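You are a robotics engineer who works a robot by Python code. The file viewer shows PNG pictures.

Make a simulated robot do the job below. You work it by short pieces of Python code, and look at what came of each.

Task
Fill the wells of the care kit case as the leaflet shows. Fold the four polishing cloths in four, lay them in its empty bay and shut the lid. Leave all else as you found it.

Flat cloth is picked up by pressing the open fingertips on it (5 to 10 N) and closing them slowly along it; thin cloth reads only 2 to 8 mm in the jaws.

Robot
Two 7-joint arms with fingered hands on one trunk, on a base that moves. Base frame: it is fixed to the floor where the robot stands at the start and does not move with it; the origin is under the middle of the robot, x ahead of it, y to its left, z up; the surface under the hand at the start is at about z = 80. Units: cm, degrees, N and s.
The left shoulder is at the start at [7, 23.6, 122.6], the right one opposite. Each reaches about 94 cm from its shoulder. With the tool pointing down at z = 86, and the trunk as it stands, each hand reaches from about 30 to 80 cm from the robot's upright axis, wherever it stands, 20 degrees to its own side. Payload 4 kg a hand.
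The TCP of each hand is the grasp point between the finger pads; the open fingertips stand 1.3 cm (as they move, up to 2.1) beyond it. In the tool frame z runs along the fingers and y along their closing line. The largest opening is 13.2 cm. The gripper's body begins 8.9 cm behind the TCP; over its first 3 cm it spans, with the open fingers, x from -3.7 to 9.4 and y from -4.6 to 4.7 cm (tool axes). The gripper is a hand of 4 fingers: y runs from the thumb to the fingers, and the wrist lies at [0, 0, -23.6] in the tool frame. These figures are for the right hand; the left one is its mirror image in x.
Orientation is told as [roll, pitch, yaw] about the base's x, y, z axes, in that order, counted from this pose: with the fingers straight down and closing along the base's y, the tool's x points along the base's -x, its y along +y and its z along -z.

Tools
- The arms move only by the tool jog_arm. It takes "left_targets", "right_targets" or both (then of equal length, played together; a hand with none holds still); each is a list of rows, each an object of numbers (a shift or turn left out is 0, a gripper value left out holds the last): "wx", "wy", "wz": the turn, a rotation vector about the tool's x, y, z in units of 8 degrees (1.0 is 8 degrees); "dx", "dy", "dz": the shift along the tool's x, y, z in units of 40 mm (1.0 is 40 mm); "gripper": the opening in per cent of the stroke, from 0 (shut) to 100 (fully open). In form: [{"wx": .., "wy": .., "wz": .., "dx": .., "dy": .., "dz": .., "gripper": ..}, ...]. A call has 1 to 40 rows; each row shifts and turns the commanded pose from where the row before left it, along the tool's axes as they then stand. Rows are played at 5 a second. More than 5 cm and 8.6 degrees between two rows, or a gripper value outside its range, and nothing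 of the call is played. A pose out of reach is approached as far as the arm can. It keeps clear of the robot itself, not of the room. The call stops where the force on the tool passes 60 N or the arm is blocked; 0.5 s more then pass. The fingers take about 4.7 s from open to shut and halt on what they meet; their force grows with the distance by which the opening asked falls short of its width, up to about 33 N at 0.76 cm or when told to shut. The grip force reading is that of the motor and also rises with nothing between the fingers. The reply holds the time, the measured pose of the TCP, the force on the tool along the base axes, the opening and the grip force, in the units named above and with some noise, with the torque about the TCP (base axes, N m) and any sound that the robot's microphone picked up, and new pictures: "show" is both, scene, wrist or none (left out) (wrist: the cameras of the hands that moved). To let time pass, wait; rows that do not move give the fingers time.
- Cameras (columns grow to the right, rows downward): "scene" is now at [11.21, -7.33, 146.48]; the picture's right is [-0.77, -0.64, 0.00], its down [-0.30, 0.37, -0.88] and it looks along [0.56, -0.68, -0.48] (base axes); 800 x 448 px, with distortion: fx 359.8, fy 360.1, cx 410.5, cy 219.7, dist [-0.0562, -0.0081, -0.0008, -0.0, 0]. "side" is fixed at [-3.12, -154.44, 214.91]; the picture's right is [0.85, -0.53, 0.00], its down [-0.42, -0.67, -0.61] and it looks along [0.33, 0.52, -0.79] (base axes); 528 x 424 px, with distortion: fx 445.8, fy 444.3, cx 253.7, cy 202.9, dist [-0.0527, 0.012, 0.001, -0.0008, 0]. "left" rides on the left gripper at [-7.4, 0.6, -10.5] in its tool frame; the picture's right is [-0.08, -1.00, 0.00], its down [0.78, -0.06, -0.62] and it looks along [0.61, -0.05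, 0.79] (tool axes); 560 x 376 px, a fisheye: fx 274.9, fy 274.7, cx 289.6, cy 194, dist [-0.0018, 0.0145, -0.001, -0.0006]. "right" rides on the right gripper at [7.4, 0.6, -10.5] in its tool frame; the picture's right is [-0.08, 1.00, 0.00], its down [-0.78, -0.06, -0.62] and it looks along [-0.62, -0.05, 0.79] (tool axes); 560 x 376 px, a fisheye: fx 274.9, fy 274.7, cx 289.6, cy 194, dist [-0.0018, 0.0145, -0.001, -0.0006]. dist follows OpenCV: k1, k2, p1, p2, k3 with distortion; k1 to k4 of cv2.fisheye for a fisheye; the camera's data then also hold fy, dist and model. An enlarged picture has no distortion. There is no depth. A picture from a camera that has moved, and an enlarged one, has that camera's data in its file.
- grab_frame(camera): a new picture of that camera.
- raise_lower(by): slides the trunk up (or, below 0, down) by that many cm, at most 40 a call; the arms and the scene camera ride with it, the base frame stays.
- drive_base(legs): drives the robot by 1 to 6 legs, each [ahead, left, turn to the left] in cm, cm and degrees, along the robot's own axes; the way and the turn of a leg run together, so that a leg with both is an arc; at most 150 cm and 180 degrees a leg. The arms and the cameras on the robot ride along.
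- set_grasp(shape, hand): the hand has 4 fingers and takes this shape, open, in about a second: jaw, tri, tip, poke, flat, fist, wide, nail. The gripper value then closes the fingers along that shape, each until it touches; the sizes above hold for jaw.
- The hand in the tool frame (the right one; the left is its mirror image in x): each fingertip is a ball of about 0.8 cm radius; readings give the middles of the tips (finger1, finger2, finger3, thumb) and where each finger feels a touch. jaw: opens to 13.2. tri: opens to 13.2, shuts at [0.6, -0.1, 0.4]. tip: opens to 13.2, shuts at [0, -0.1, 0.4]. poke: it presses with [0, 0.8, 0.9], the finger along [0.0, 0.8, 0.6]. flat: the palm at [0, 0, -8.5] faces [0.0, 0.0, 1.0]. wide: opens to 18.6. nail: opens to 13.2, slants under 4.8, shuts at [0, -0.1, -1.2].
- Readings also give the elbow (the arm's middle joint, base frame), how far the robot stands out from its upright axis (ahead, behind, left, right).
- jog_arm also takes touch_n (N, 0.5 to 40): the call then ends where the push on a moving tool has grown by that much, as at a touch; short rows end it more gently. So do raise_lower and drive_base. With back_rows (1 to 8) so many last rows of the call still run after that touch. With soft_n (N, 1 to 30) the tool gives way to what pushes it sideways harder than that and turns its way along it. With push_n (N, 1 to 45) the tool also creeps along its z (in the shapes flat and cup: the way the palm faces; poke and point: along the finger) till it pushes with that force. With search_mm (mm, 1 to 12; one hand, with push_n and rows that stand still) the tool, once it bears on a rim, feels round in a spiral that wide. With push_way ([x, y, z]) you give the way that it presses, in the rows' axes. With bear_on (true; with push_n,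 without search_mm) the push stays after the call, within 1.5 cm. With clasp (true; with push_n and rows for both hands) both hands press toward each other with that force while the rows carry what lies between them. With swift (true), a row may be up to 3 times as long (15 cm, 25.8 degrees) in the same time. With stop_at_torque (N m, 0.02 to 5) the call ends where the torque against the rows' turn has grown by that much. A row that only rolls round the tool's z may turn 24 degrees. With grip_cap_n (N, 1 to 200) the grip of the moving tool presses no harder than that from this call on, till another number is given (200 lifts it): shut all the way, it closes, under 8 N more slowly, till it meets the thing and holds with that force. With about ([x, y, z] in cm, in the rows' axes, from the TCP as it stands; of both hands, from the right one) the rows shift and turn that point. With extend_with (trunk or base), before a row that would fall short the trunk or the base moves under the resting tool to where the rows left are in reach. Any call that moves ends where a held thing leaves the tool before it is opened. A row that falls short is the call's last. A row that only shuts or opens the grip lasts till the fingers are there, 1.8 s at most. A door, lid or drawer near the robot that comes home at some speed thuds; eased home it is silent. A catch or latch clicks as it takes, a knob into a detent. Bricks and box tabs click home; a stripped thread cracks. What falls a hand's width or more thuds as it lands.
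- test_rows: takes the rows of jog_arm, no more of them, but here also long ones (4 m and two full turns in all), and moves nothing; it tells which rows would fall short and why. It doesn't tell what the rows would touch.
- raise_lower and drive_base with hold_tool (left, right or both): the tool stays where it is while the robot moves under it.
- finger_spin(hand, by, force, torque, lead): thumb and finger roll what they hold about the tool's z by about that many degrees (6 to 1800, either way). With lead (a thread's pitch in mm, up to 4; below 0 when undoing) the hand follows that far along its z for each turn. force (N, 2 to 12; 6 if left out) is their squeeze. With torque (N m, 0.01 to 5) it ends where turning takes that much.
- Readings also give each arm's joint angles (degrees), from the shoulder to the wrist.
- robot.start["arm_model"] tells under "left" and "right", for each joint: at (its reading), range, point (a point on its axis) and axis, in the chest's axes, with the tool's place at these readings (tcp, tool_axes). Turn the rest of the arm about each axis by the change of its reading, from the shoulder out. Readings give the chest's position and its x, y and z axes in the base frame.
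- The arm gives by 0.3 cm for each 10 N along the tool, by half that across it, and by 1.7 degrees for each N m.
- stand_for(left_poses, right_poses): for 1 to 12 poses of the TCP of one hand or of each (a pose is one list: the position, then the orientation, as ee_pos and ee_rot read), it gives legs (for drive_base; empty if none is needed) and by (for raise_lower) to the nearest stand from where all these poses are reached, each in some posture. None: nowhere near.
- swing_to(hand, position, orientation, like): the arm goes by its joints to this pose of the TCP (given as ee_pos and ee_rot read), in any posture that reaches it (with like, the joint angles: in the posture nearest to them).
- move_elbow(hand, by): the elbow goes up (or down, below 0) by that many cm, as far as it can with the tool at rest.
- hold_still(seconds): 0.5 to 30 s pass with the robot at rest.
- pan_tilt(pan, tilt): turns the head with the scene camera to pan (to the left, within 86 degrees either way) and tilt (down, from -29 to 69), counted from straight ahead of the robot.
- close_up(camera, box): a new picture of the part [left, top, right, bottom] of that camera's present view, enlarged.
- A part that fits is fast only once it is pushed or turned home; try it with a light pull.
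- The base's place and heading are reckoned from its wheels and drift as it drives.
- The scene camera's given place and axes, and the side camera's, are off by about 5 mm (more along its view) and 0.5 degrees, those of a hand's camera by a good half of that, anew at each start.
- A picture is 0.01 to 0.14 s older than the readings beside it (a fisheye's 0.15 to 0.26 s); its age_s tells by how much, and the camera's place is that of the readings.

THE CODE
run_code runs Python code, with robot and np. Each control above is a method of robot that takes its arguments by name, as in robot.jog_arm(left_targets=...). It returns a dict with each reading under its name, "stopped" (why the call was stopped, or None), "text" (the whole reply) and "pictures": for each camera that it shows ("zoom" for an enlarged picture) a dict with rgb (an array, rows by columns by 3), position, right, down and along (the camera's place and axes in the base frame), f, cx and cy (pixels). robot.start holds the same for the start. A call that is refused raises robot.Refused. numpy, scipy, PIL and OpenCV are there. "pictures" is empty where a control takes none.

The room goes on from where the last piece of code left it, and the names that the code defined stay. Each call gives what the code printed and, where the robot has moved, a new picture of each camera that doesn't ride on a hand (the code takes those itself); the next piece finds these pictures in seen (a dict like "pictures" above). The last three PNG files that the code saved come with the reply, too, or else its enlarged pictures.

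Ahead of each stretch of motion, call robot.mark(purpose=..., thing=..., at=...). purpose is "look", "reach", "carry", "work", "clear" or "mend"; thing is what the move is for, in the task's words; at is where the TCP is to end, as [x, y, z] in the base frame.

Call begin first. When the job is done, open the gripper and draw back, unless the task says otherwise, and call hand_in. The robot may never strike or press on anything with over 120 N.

Request:
begin()

```text
The code runs in /workdir/runs/start0.
clock: 0.0
left_ee_pos: [48.5, -3.28, 117.17]
left_ee_rot: [-0.2, -0.3, -0.1]
left_force: [0.0, 0.0, 0.0]
left_torque: [0.0, 0.0, 0.0]
left_width: 13.18
left_finger_force: 0.0
left_shape: jaw
left_fingertips: [[-2.29, 7.4, 0.52], [0.03, 7.41, 0.5], [2.34, 7.37, 0.5], [-0.08, -7.65, 0.41]]
left_joint angles: [145.2, 0.1, -120.2, 89.2, -60.6, 55.2, -91.2]
left_elbow: [28.09, 20.91, 150.3]
right_ee_pos: [29.87, -45.9, 119.74]
right_ee_rot: [-0.3, -0.2, 0.4]
right_force: [0.0, 0.0, 0.0]
right_torque: [0.0, 0.0, 0.0]
right_width: 13.18
right_finger_force: 0.0
right_shape: jaw
right_fingertips: [[2.35, 7.46, 0.52], [0.05, 7.39, 0.55], [-2.34, 7.38, 0.47], [0.05, -7.48, 0.44]]
right_joint angles: [136.6, -17.6, 79.3, 121.4, 83.7, 50.0, 68.4]
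right_elbow: [30.02, -16.0, 147.8]
trunk travel left (down, up): [-70.6, 23.4]
robot x, y, heading: [0.01, -0.3, 0.2]
stands out: [58.0, 29.0, 30.0, 55.0]
chest position: [0.18, -0.06, 122.76]
chest axes: [[1.0, 0.0, -0.0014], [0.0, 1.0, 0.0005], [0.0014, -0.0005, 1.0]]
head pan, tilt: [-50.5, 28.3]
at 0 s; pictures: scene, side
```

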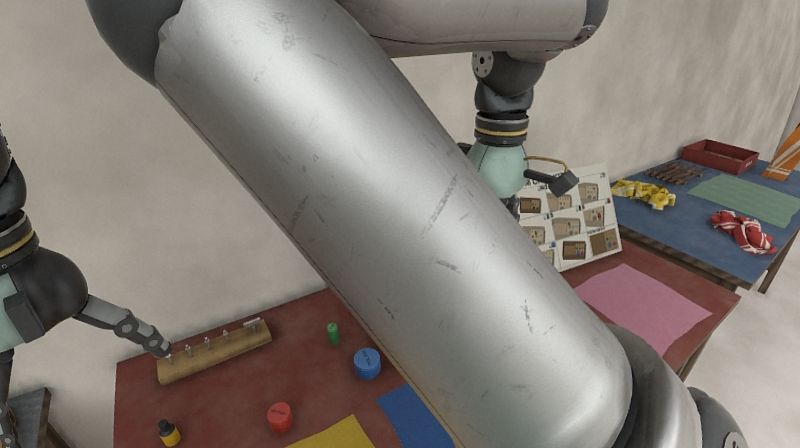

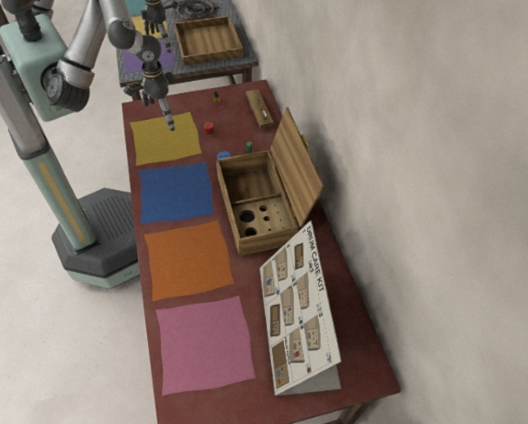

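```python
import numpy as np, json
from PIL import Image
print(robot.start.keys())
print(json.dumps(robot.start['arm_model'],default=str))
for k,v in robot.start['pictures'].items():
    print(k,{a:b for a,b in v.items() if a!='rgb'})
r=robot.close_up(camera='side',box=[245,210,365,400])
print(r['text'])
r=robot.close_up(camera='side',box=[200,100,340,260])
r=robot.close_up(camera='side',box=[170,75,300,175])
```

```text
dict_keys(['stopped', 'text', 'clock', 'left_ee_pos', 'left_ee_rot', 'left_force', 'left_torque', 'left_width', 'left_finger_force', 'left_shape', 'left_fingertips', 'left_joint angles', 'left_elbow', 'right_ee_pos', 'right_ee_rot', 'right_force', 'right_torque', 'right_width', 'right_finger_force', 'right_shape', 'right_fingertips', 'right_joint angles', 'right_elbow', 'trunk travel left (down, up)', 'robot x, y, heading', 'stands out', 'chest position', 'chest axes', 'head pan, tilt', 'pictures', 'arm_model'])
{"left": {"at": [145.25, 0.12, -120.18, 89.24, -60.61, 55.25, -91.24], "range": [[-66.0, 170.0], [-23.0, 147.0], [-147.0, 147.0], [2.0, 144.0], [-84.0, 84.0], [-115.0, 115.0], [-172.0, 172.0]], "point": [[6.82, 16.28, -0.09], [6.82, 23.61, -0.1], [12.75, 23.63, 8.47], [27.88, 20.98, 27.58], [41.48, -3.2, 22.52], [47.96, -3.09, 18.1], [48.0, -3.11, 12.6]], "axis": [[0.0, -1.0, 0.0005], [-0.8224, 0.0003, 0.5689], [-0.5689, -0.0025, -0.8224], [0.7103, 0.5025, -0.4929], [-0.5633, -0.0141, -0.8261], [-0.0192, 0.9998, -0.0039], [-0.0081, 0.0038, 1.0]], "slides": [false, false, false, false, false, false, false], "tcp": [48.15, -3.18, -5.53], "tool_axes": [[-1.0, 0.0024, -0.0081], [0.0025, 1.0, -0.0038], [0.0081, -0.0038, -1.0]]}, "right": {"at": [136.59, -17.62, 79.26, 121.36, 83.73, 49.97, 68.38], "range": [[-66.0, 170.0], [-23.0, 147.0], [-147.0, 147.0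], [2.0, 144.0], [-84.0, 84.0], [-115.0, 115.0], [-172.0, 172.0]], "point": [[6.82, -16.17, -0.08], [6.82, -23.5, -0.08], [13.64, -20.34, 7.15], [29.75, -15.91, 25.09], [23.72, -43.44, 25.64], [29.36, -45.65, 20.65], [29.39, -45.69, 15.15]], "axis": [[0.0, -1.0, 0.0005], [0.7275, -0.0003, -0.6862], [0.654, 0.3029, 0.6932], [0.7534, -0.178, -0.633], [0.594, -0.2286, 0.7713], [0.3626, 0.932, -0.0031], [0.007, -0.006, -1.0]], "slides": [false, false, false, false, false, false, false], "tcp": [29.52, -45.8, -2.98], "tool_axes": [[-1.0, -0.0065, -0.0069], [-0.0064, 1.0, -0.006], [0.007, -0.006, -1.0]]}}
scene {'position': array([ 11.21,  -7.33, 146.48]), 'right': array([-0.7711, -0.6367,  0.0008]), 'down': array([-0.303 ,  0.3659, -0.8799]), 'along': array([ 0.5599, -0.6788, -0.4751]), 'f': 359.8, 'cx': 410.5, 'cy': 219.7, 'fy': 360.1, 'dist': array([-0.0562, -0.0081, -0.0008, -0.    ,  0.    ]), 'model': 'radial', 'age_s': 0.023}
right {'position': array([ 22.35, -45.32, 130.29]), 'right': array([ 0.0693,  0.9976, -0.0052]), 'down': array([ 0.7822, -0.0512,  0.6209]), 'along': array([ 0.6191, -0.0471, -0.7839]), 'f': 274.9, 'cx': 289.6, 'cy': 194.0, 'fy': 274.7, 'dist': array([-0.0018,  0.0145, -0.001 , -0.0006]), 'model': 'fisheye', 'age_s': 0.167}
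left {'position': array([ 55.84,  -2.69, 127.64]), 'right': array([ 0.0766, -0.9971,  0.0036]), 'down': array([-0.7887, -0.0584,  0.612 ]), 'along': array([-0.61  , -0.0497, -0.7909]), 'f': 274.9, 'cx': 289.6, 'cy': 194.0, 'fy': 274.7, 'dist': array([-0.0018,  0.0145, -0.001 , -0.0006]), 'model': 'fisheye', 'age_s': 0.224}
side {'position': array([  -3.12, -154.44,  214.91]), 'right': array([ 0.8453, -0.5343,  0.    ]), 'down': array([-0.4221, -0.6679, -0.613 ]), 'along': array([ 0.3275,  0.5182, -0.7901]), 'f': 445.8, 'cx': 253.7, 'cy': 202.9, 'fy': 444.3, 'dist': array([-0.0527,  0.012 ,  0.001 , -0.0008,  0.    ]), 'model': 'radial', 'age_s': 0.077}
2.20 times; it has an f, cx and cy of its own
at 0 s; pictures: 002_zoom.png, 003_zoom.png, 004_zoom.png
```

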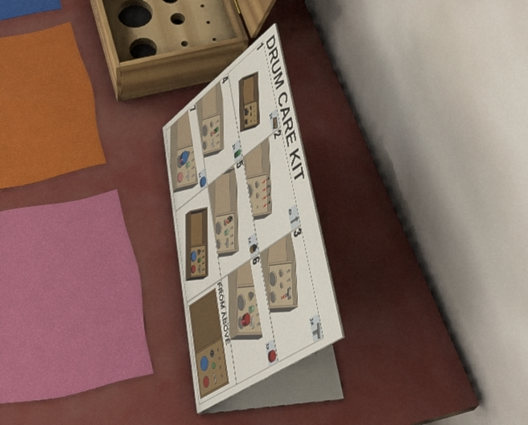

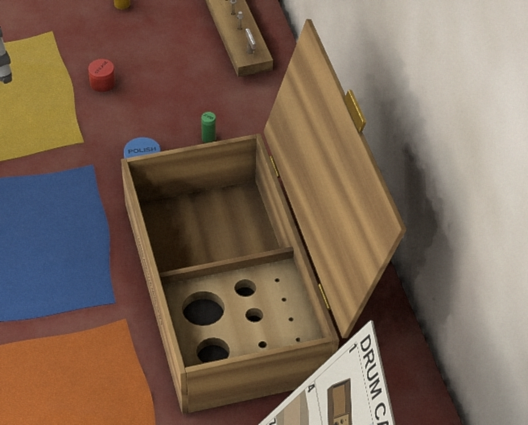

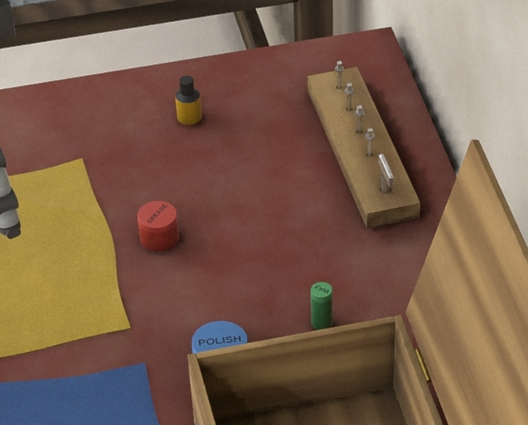

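```python
def save(p,name,scale=1):
    im=Image.fromarray(np.asarray(p['rgb']).astype(np.uint8))
    if scale!=1: im=im.resize((int(im.width*scale),int(im.height*scale)),Image.LANCZOS)
    im.save(name)
P0={}
for c in ['left','right','scene','side']:
    r=robot.grab_frame(camera=c); P0[c]=r['pictures'][c]
save(P0['left'],'l.png',2); save(P0['right'],'r.png',2)
r=robot.close_up(camera='scene',box=[490,155,650,280]); save(r['pictures']['zoom'],'z.png',1.5)
print(r['pictures']['zoom'].keys())
```

```text
dict_keys(['position', 'right', 'down', 'along', 'f', 'cx', 'cy', 'age_s', 'rgb'])
at 0 s; pictures: l.png, r.png, z.png
```

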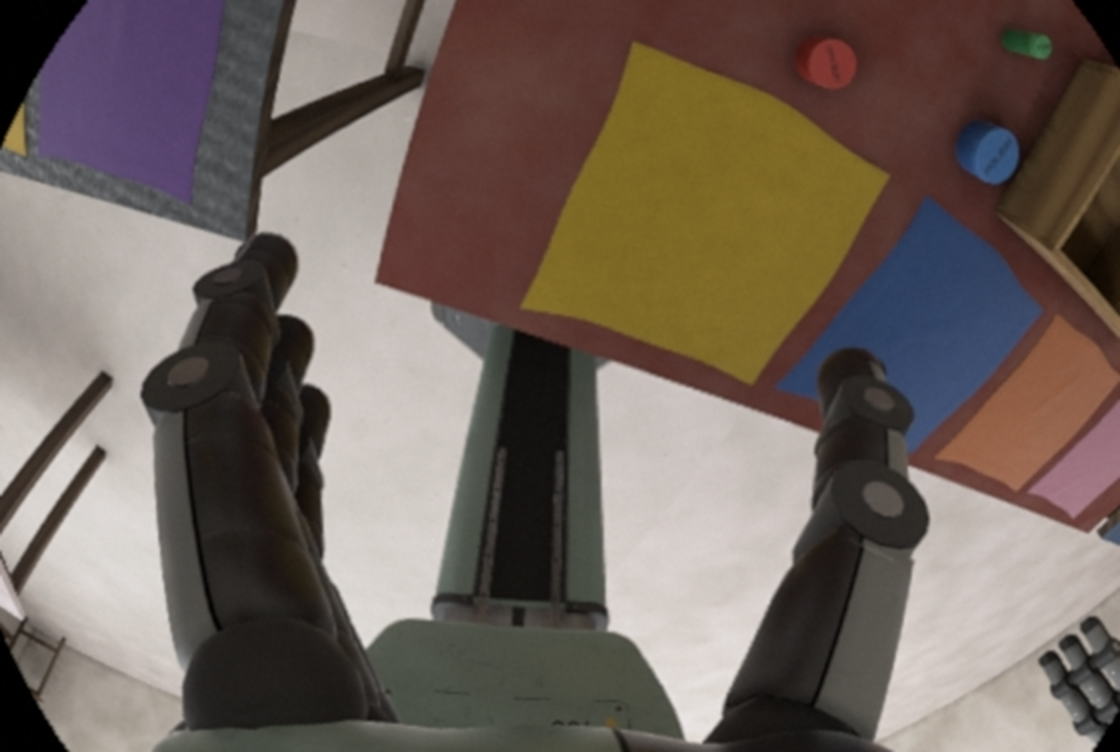

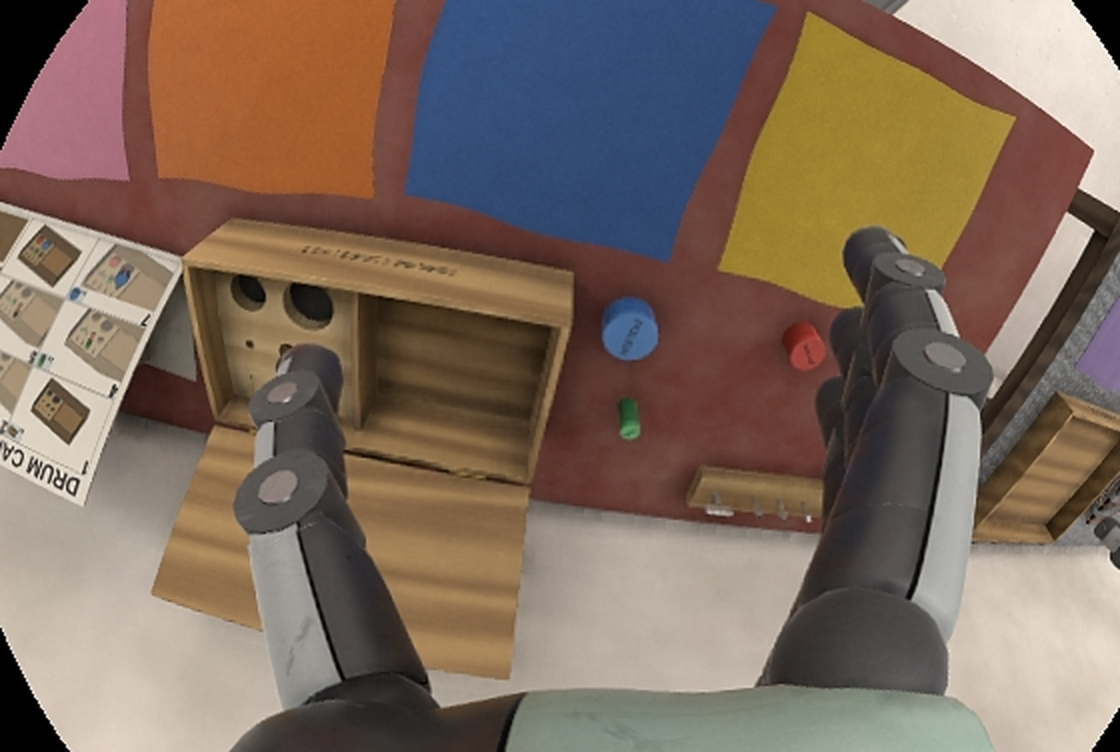

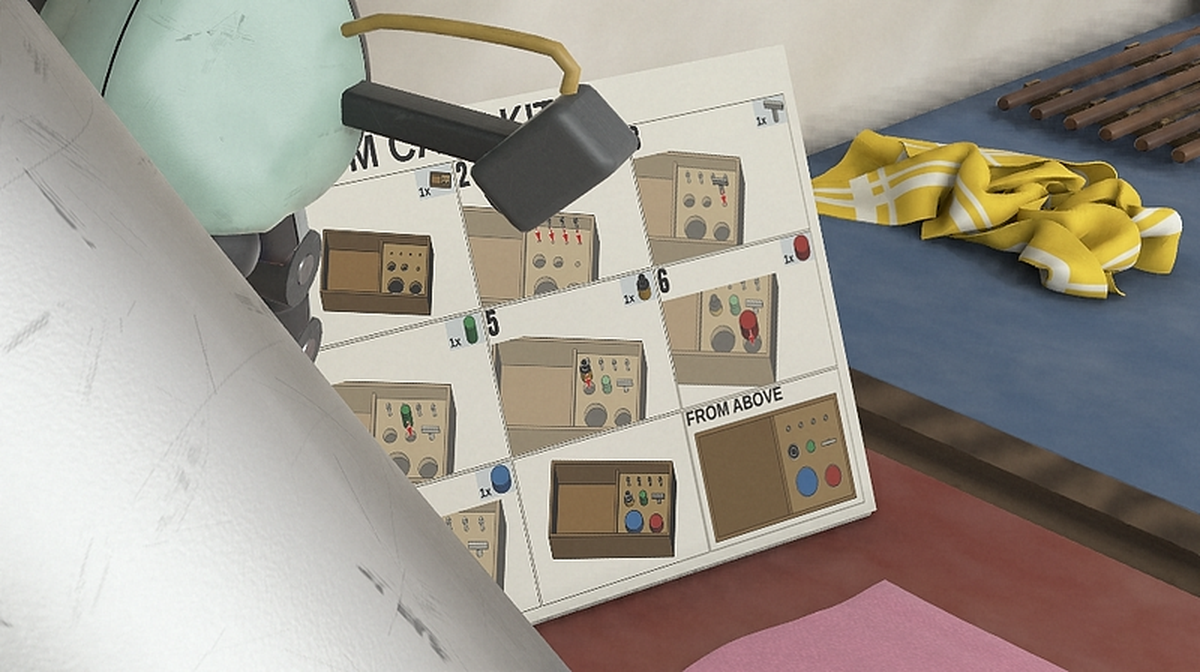

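```python
import cv2
from scipy.spatial.transform import Rotation as Rot
np.set_printoptions(precision=2,suppress=True,linewidth=160)
def camR(p): return np.stack([p['right'],p['down'],p['along']],1)
def ray(p,uv):
    uv=np.asarray(uv,float).reshape(-1,1,2)
    K=np.array([[p['f'],0,p['cx']],[0,p.get('fy',p['f']),p['cy']],[0,0,1]])
    m=p.get('model')
    if m=='fisheye': n=cv2.fisheye.undistortPoints(uv,K,np.array(p['dist'],float))
    elif m=='radial': n=cv2.undistortPointsIter(uv,K,np.array(p['dist'],float),None,None,(3,50,1e-9))
    else: n=cv2.undistortPoints(uv,K,None)
    n=n.reshape(-1,2); d=np.c_[n,np.ones(len(n))]@camR(p).T
    return d/np.linalg.norm(d,axis=1,keepdims=True)
def onz(p,uv,z):
    d=ray(p,uv); t=(z-p['position'][2])/d[:,2]
    o=p['position']+d*t[:,None]
    return o[0] if np.ndim(uv)==1 else o
def proj(p,X):
    one=np.ndim(X)==1
    X=np.asarray(X,float).reshape(-1,3); c=(X-p['position'])@camR(p)
    K=np.array([[p['f'],0,p['cx']],[0,p.get('fy',p['f']),p['cy']],[0,0,1]])
    m=p.get('model')
    if m=='fisheye':
        r=np.hypot(c[:,0],c[:,1]); th=np.arctan2(r,c[:,2]); k=p['dist']
        td=th*(1+k[0]*th**2+k[1]*th**4+k[2]*th**6+k[3]*th**8); s=td/np.maximum(r,1e-9)
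        o=np.c_[K[0,0]*c[:,0]*s+K[0,2],K[1,1]*c[:,1]*s+K[1,2]]
    else:
        o=cv2.projectPoints(c,np.zeros(3),np.zeros(3),K,np.array(p['dist'],float) if m=='radial' else None)[0].reshape(-1,2)
    return o[0] if one else o
def tri(*obs):
    A=np.zeros((3,3));b=np.zeros(3);L=[]
    for p,uv in obs:
        d=ray(p,uv)[0];M=np.eye(3)-np.outer(d,d);A+=M;b+=M@p['position'];L.append((M,p['position']))
    X=np.linalg.solve(A,b)
    return X,[round(float(np.linalg.norm(M@(X-o))),2) for M,o in L]
def zoom(c,box,name=None,scale=1):
    p=robot.close_up(camera=c,box=[int(b) for b in box])['pictures']['zoom']
    if name: save(p,name,scale)
    return p
Z1=zoom('scene',[575,215,635,265],'a.png',1.5)
Z2=zoom('scene',[540,170,620,225],'b.png',1.5)
Z3=zoom('scene',[140,300,290,400],'c.png',1.5)
# yellow corners
L,R,S,D=P0['left'],P0['right'],P0['scene'],P0['side']
for n,a,b,c in [('y1',(634,42),(0,0),(198,111)),('y2',(889,176),(719,270),(203,152)),('y3',(753,384),(808,12),(136,165)),('y4',(521,307),(1016,117),(131,121))]:
    o=[(L,np.array(a)/2),(D,c)]
    if b[0]: o.append((R,np.array(b)/2))
    print(n,tri(*o))
```

```text
y1 (array([56.97, -8.09, 81.61]), [2.24, 2.24])
y2 (array([ 47.7 , -32.93,  81.16]), [0.49, 1.08, 0.68])
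y3 (array([ 21.74, -25.06,  81.08]), [0.33, 0.66, 0.8])
y4 (array([29.51,  0.52, 81.31]), [0.25, 1.36, 1.47])
at 0 s; pictures: a.png, b.png, c.png
```

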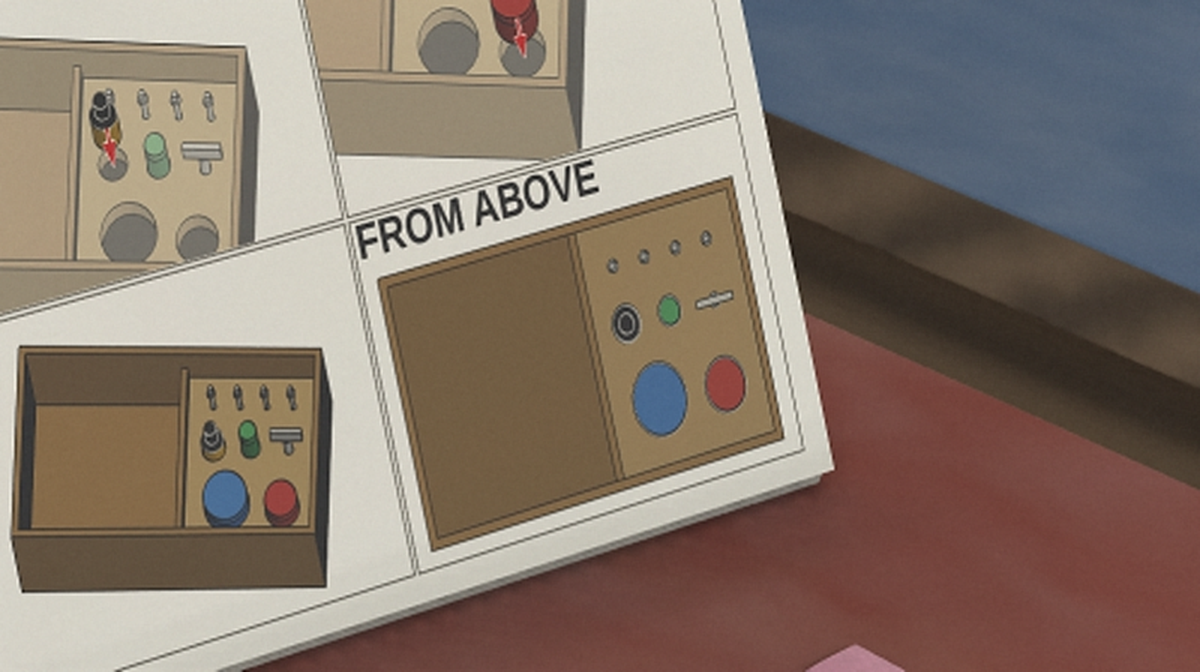

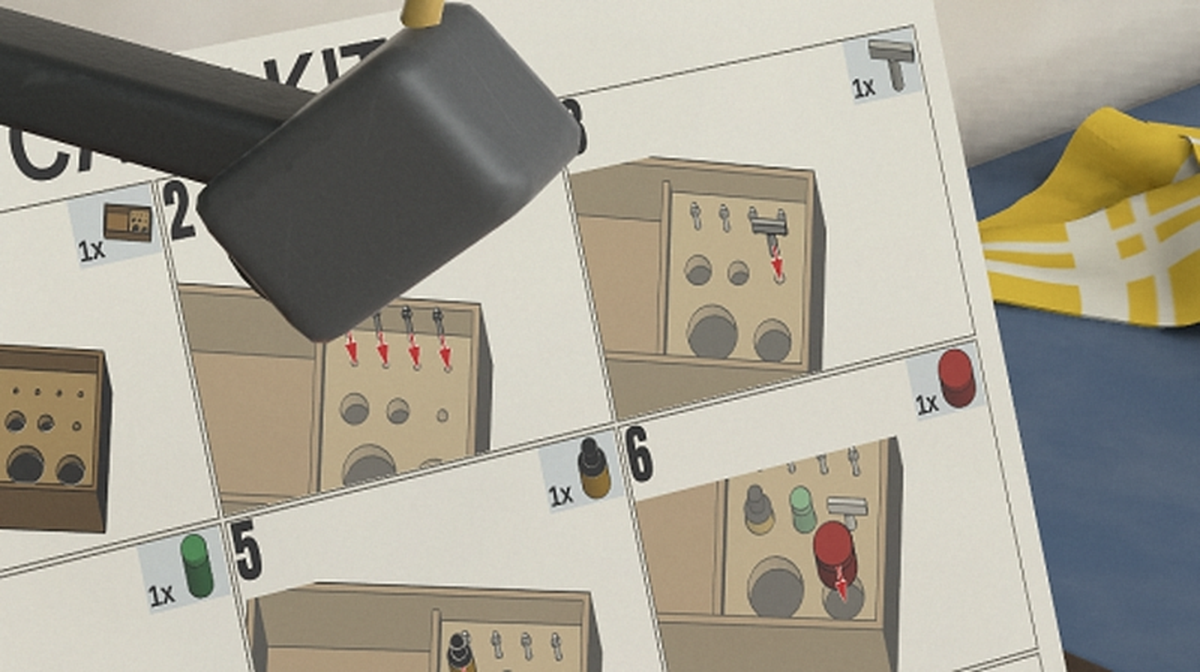

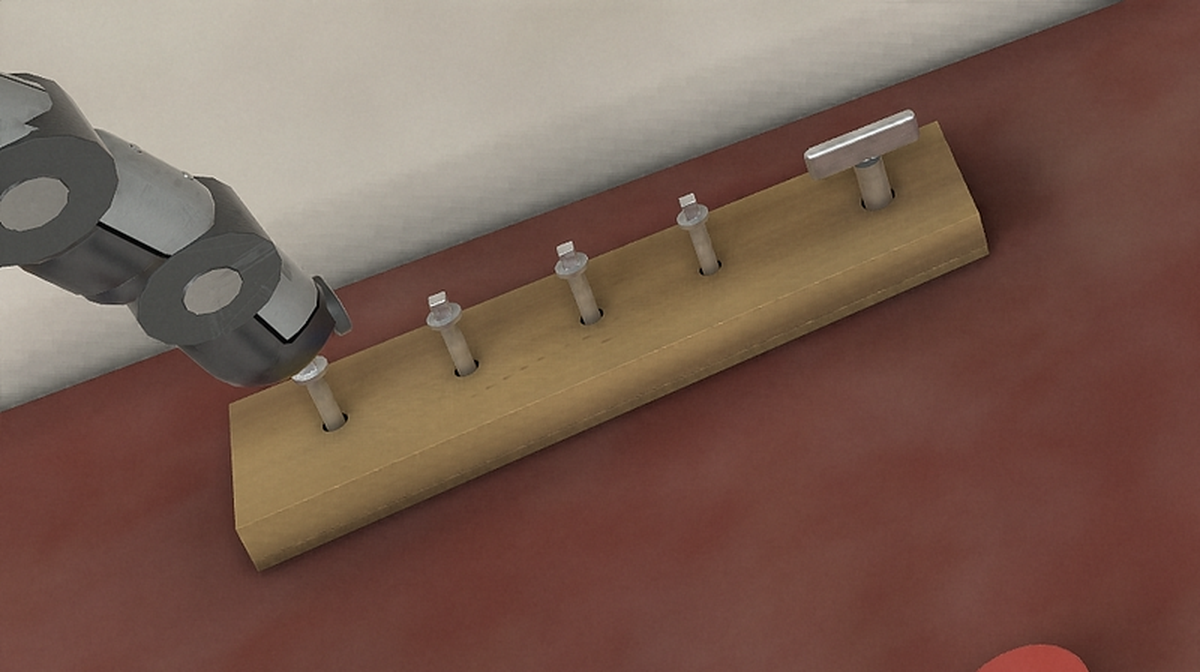

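```python
Zc_side=zoom('side',[205,140,325,260],'a.png',2)
Zc_r=zoom('right',[80,100,300,260],'b.png',2)
Zr_side=zoom('side',[195,80,285,152],'c.png',2)
for z in (Zc_side,Zc_r,Zr_side): print(z['rgb'].shape,z['f'])
```

```text
(425, 528, 3) 1569.2
(560, 560, 3) 538.4
(425, 528, 3) 2599.0
at 0 s; pictures: a.png, b.png, c.png
```

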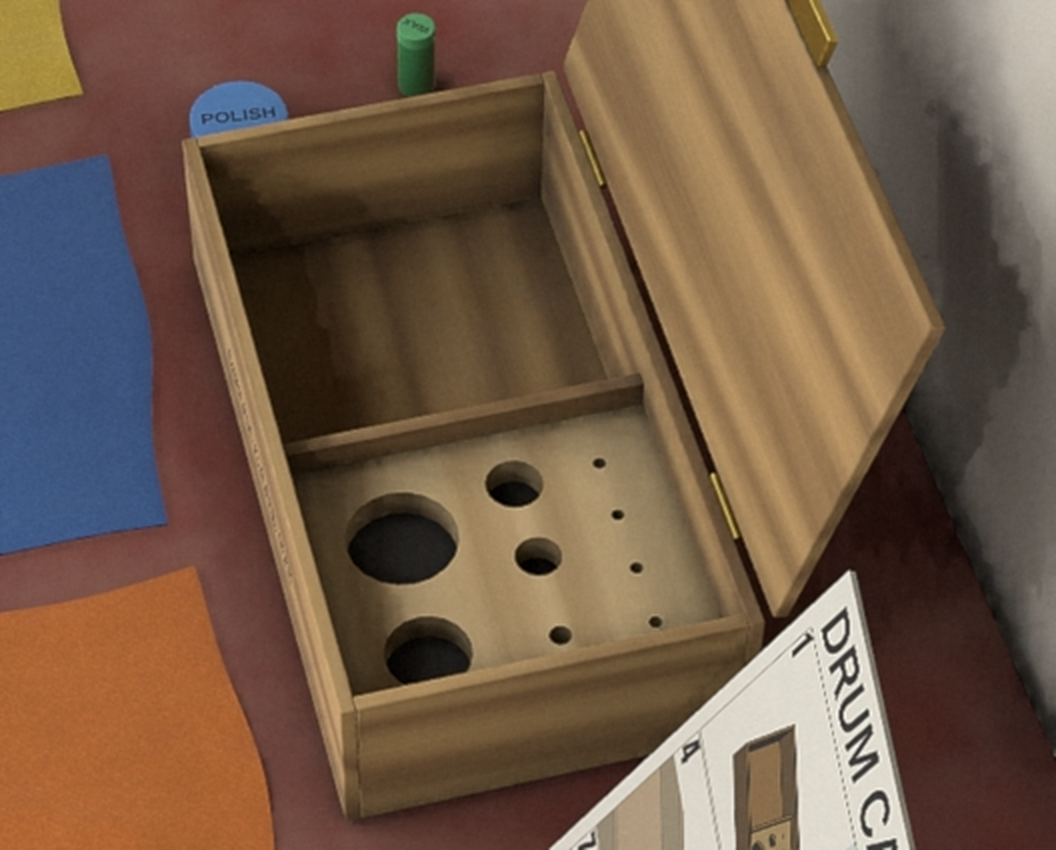

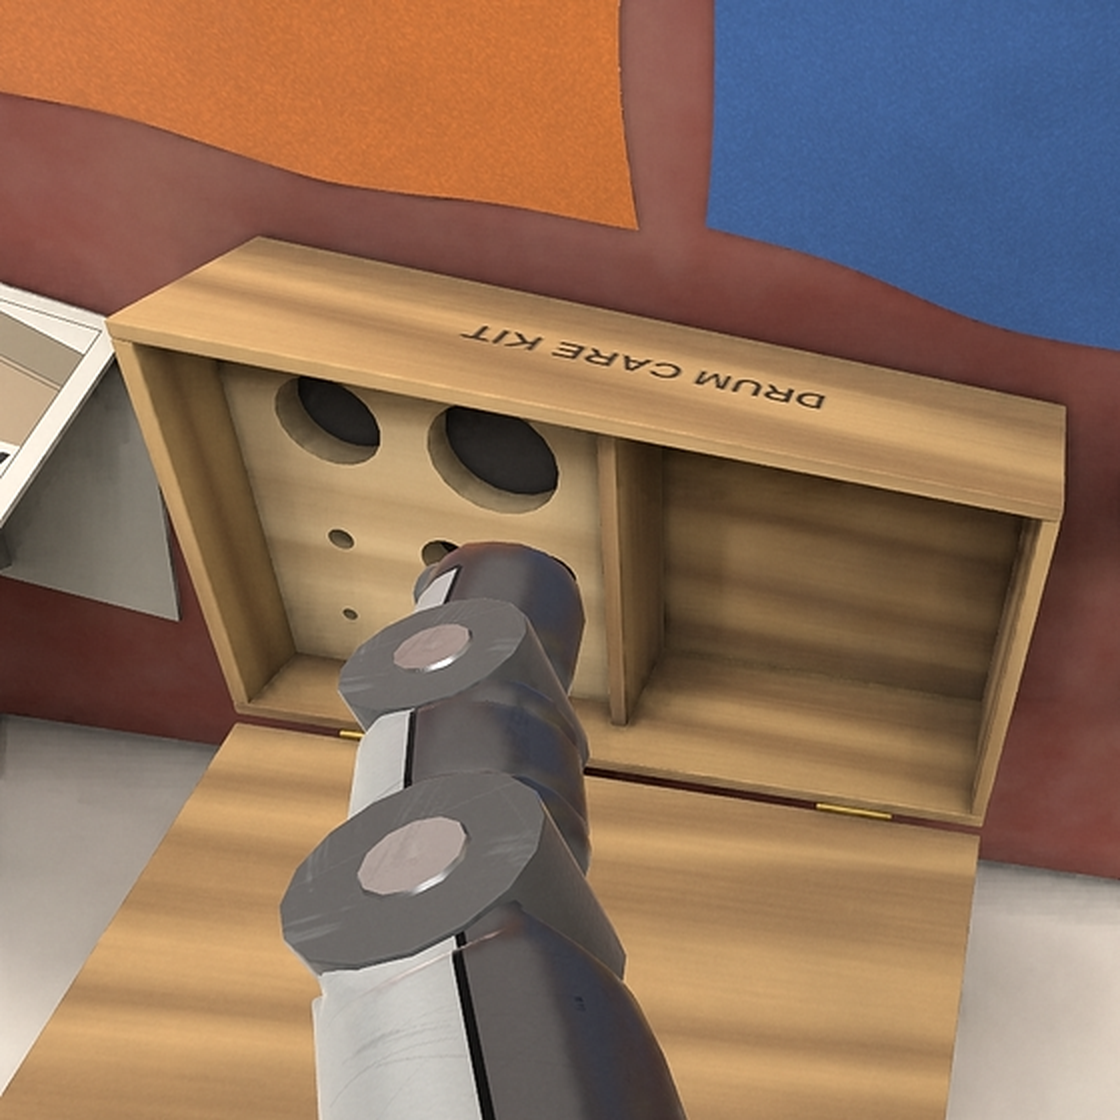

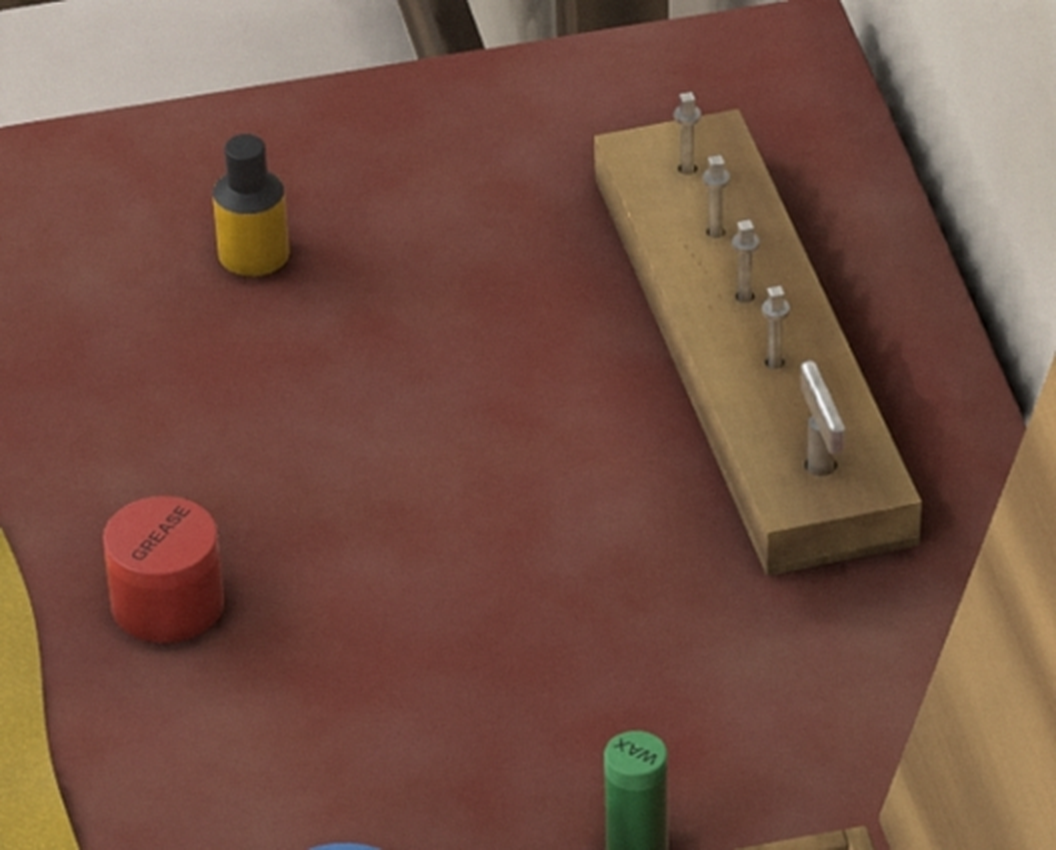

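```python
def A(*a): return np.array(a,float)
def px(uv,s): return (np.array(uv,float)+0.5)/s-0.5
pts={'FL top':((183,141),(1064,512)),'FR top':((342,712),(106,319)),'BL top':((552,72),(983,826)),'BR top':((762,622),(238,712)),
'FR bot':((346,816),(258,237)),'FL bot':((192,250),(1066,406)),'key':((560,634),(341,539)),'rod4':((656,622),(350,614)),'blue':((403,538),(493,455)),'red':((428,654),(328,417)),
'div back':((640,378),(619,723)),'bluecloth FR':((167,524),(706,227)),'orange FL':((195,567),(638,229)),'lidBR':((776,616),(236,724))}
M={}
for k,(a,b) in pts.items():
    M[k],e=tri((Zc_side,px(a,2)),(Zc_r,px(b,2)));print(k,M[k],e)
pts={'rod2 top':((716,160),(437,298)),'rod3 top':((745,225),(565,248)),'rod4 top':((775,291),(687,199)),'rod1 h':((687,169),(335,423)),'rod2 h':((716,232),(467,368)),'rod3 h':((745,296),(591,316)),'rod4 h':((775,363),(710,267)),'key h':((821,466),(878,200)),
'rack FL':((594,137),(236,528)),'rack BL':((738,110),(229,404)),'rack FR':((769,533),(979,215)),'rack BR':((921,502),(937,121)),'rack FRb':((768,574),(988,254)),'keyL':((808,364),(806,154)),'keyR':((839,430),(914,112))}
for k,(a,b) in pts.items():
    M[k],e=tri((Zr_side,px(a,2)),(Z3,px(b,1.5)));print(k,M[k],e)
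Zo_s=zoom('scene',[140,310,400,448],'a.png',1.5)
Zo_r=zoom('right',[290,130,430,270],'b.png',2)
Zo_l=zoom('left',[380,0,560,130],'c.png',2)
```

```text
FL top [ 47.11 -47.75  90.66] [0.28, 0.28]
FR top [ 35.72 -83.66  90.68] [0.04, 0.04]
BL top [ 67.17 -53.79  90.28] [0.21, 0.21]
BR top [ 55.59 -89.93  90.58] [0.15, 0.15]
FR bot [ 35.72 -83.58  81.17] [0.05, 0.05]
FL bot [ 46.8  -47.74  81.7 ] [0.51, 0.51]
key [ 48.47 -83.16  86.58] [0.03, 0.03]
rod4 [ 52.97 -85.04  86.49] [0.06, 0.06]
blue [ 44.8  -74.03  86.47] [0.2, 0.2]
red [ 42.28 -80.64  86.47] [0.05, 0.05]
div back [ 60.18 -72.82  88.01] [0.11, 0.11]
bluecloth FR [ 36.8  -63.24  81.22] [0.11, 0.11]
orange FL [ 36.72 -66.37  81.07] [0.11, 0.11]
lidBR [ 56.18 -90.17  90.87] [0.1, 0.1]
rod2 top [ 84.27 -17.65  86.  ] [0.65, 0.65]
rod3 top [ 83.12 -21.52  86.02] [0.64, 0.64]
rod4 top [ 81.96 -25.42  86.09] [0.62, 0.62]
rod1 h [ 85.41 -13.72  82.43] [0.68, 0.68]
rod2 h [ 84.27 -17.64  82.49] [0.67, 0.67]
rod3 h [ 83.13 -21.51  82.55] [0.65, 0.65]
rod4 h [ 82.   -25.42  82.57] [0.63, 0.63]
key h [ 80.29 -31.22  82.54] [0.64, 0.64]
rack FL [ 83.35 -10.02  82.43] [0.66, 0.66]
rack BL [ 89.17 -11.64  82.4 ] [0.65, 0.65]
rack FR [ 76.57 -33.31  82.56] [0.67, 0.67]
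rack BR [ 82.32 -34.96  82.63] [0.62, 0.62]
rack FRb [ 76.57 -33.27  80.49] [0.67, 0.67]
keyL [ 80.85 -29.41  85.96] [0.6, 0.6]
keyR [ 79.73 -33.18  86.02] [0.63, 0.63]
at 0 s; pictures: a.png, b.png, c.png
```

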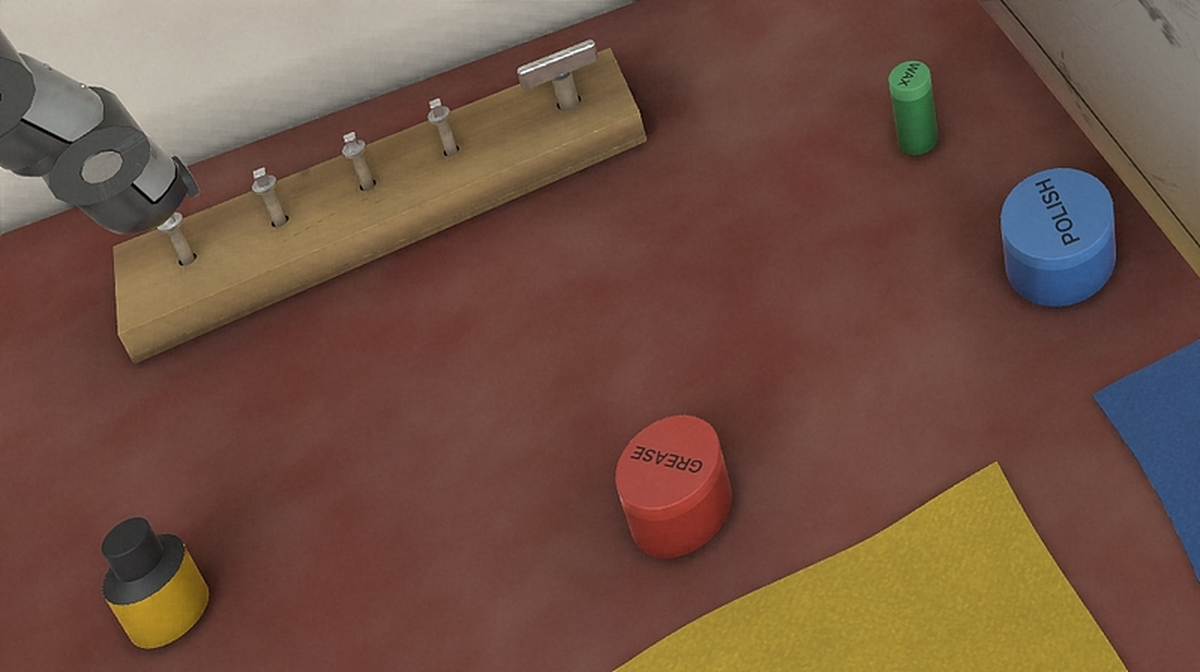

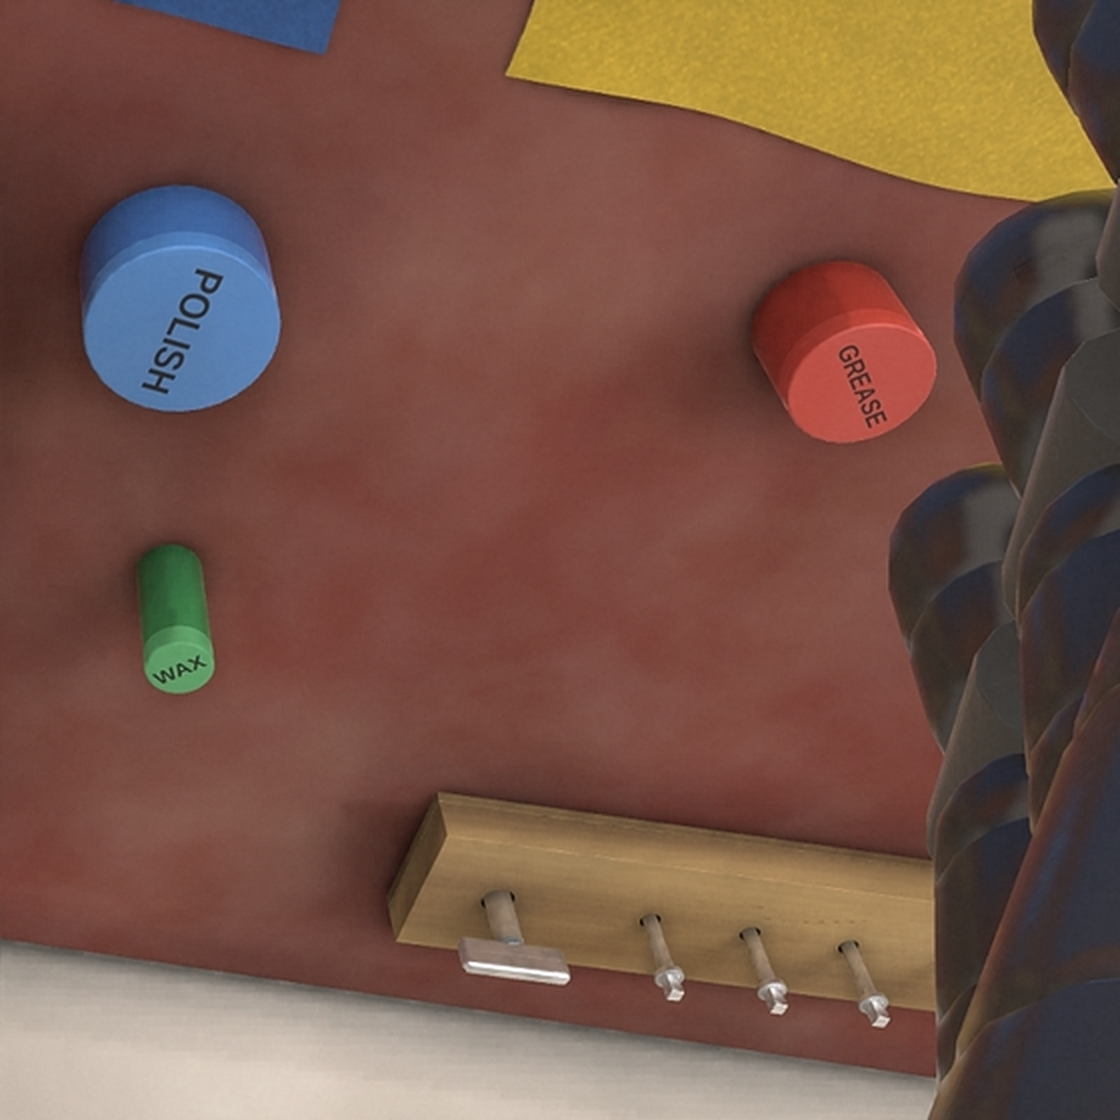

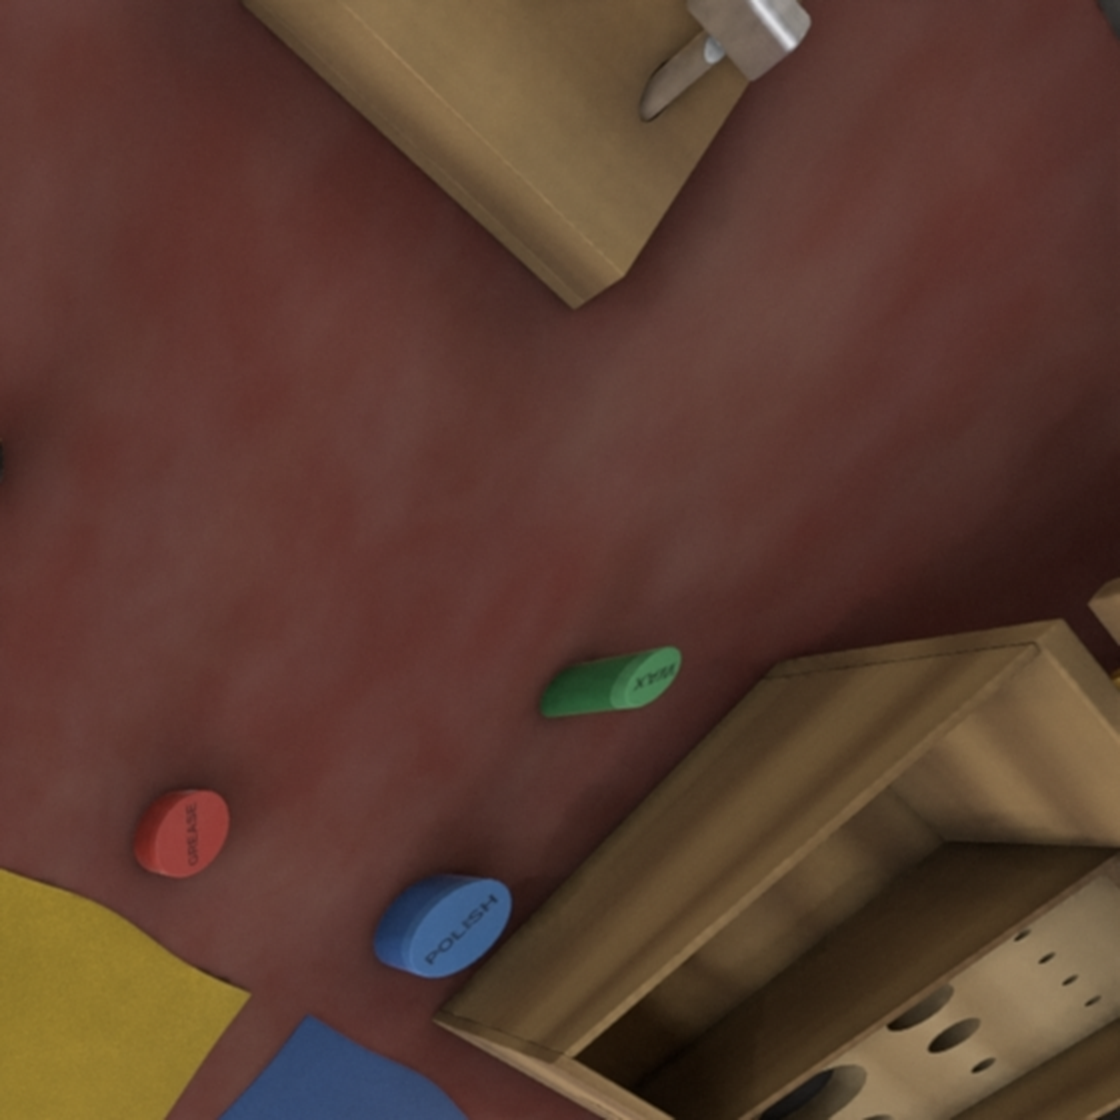

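```python
import time
Zb=zoom('side',[0,0,260,310],'a.png',2)
Zl=zoom('left',[130,60,430,376],'b.png',2)
Zt=zoom('side',[110,90,420,424],'c.png',2)
print([m for m in dir(robot) if not m.startswith('_')])
```

```text
['Refused', 'start']
at 0 s; pictures: a.png, b.png, c.png
```

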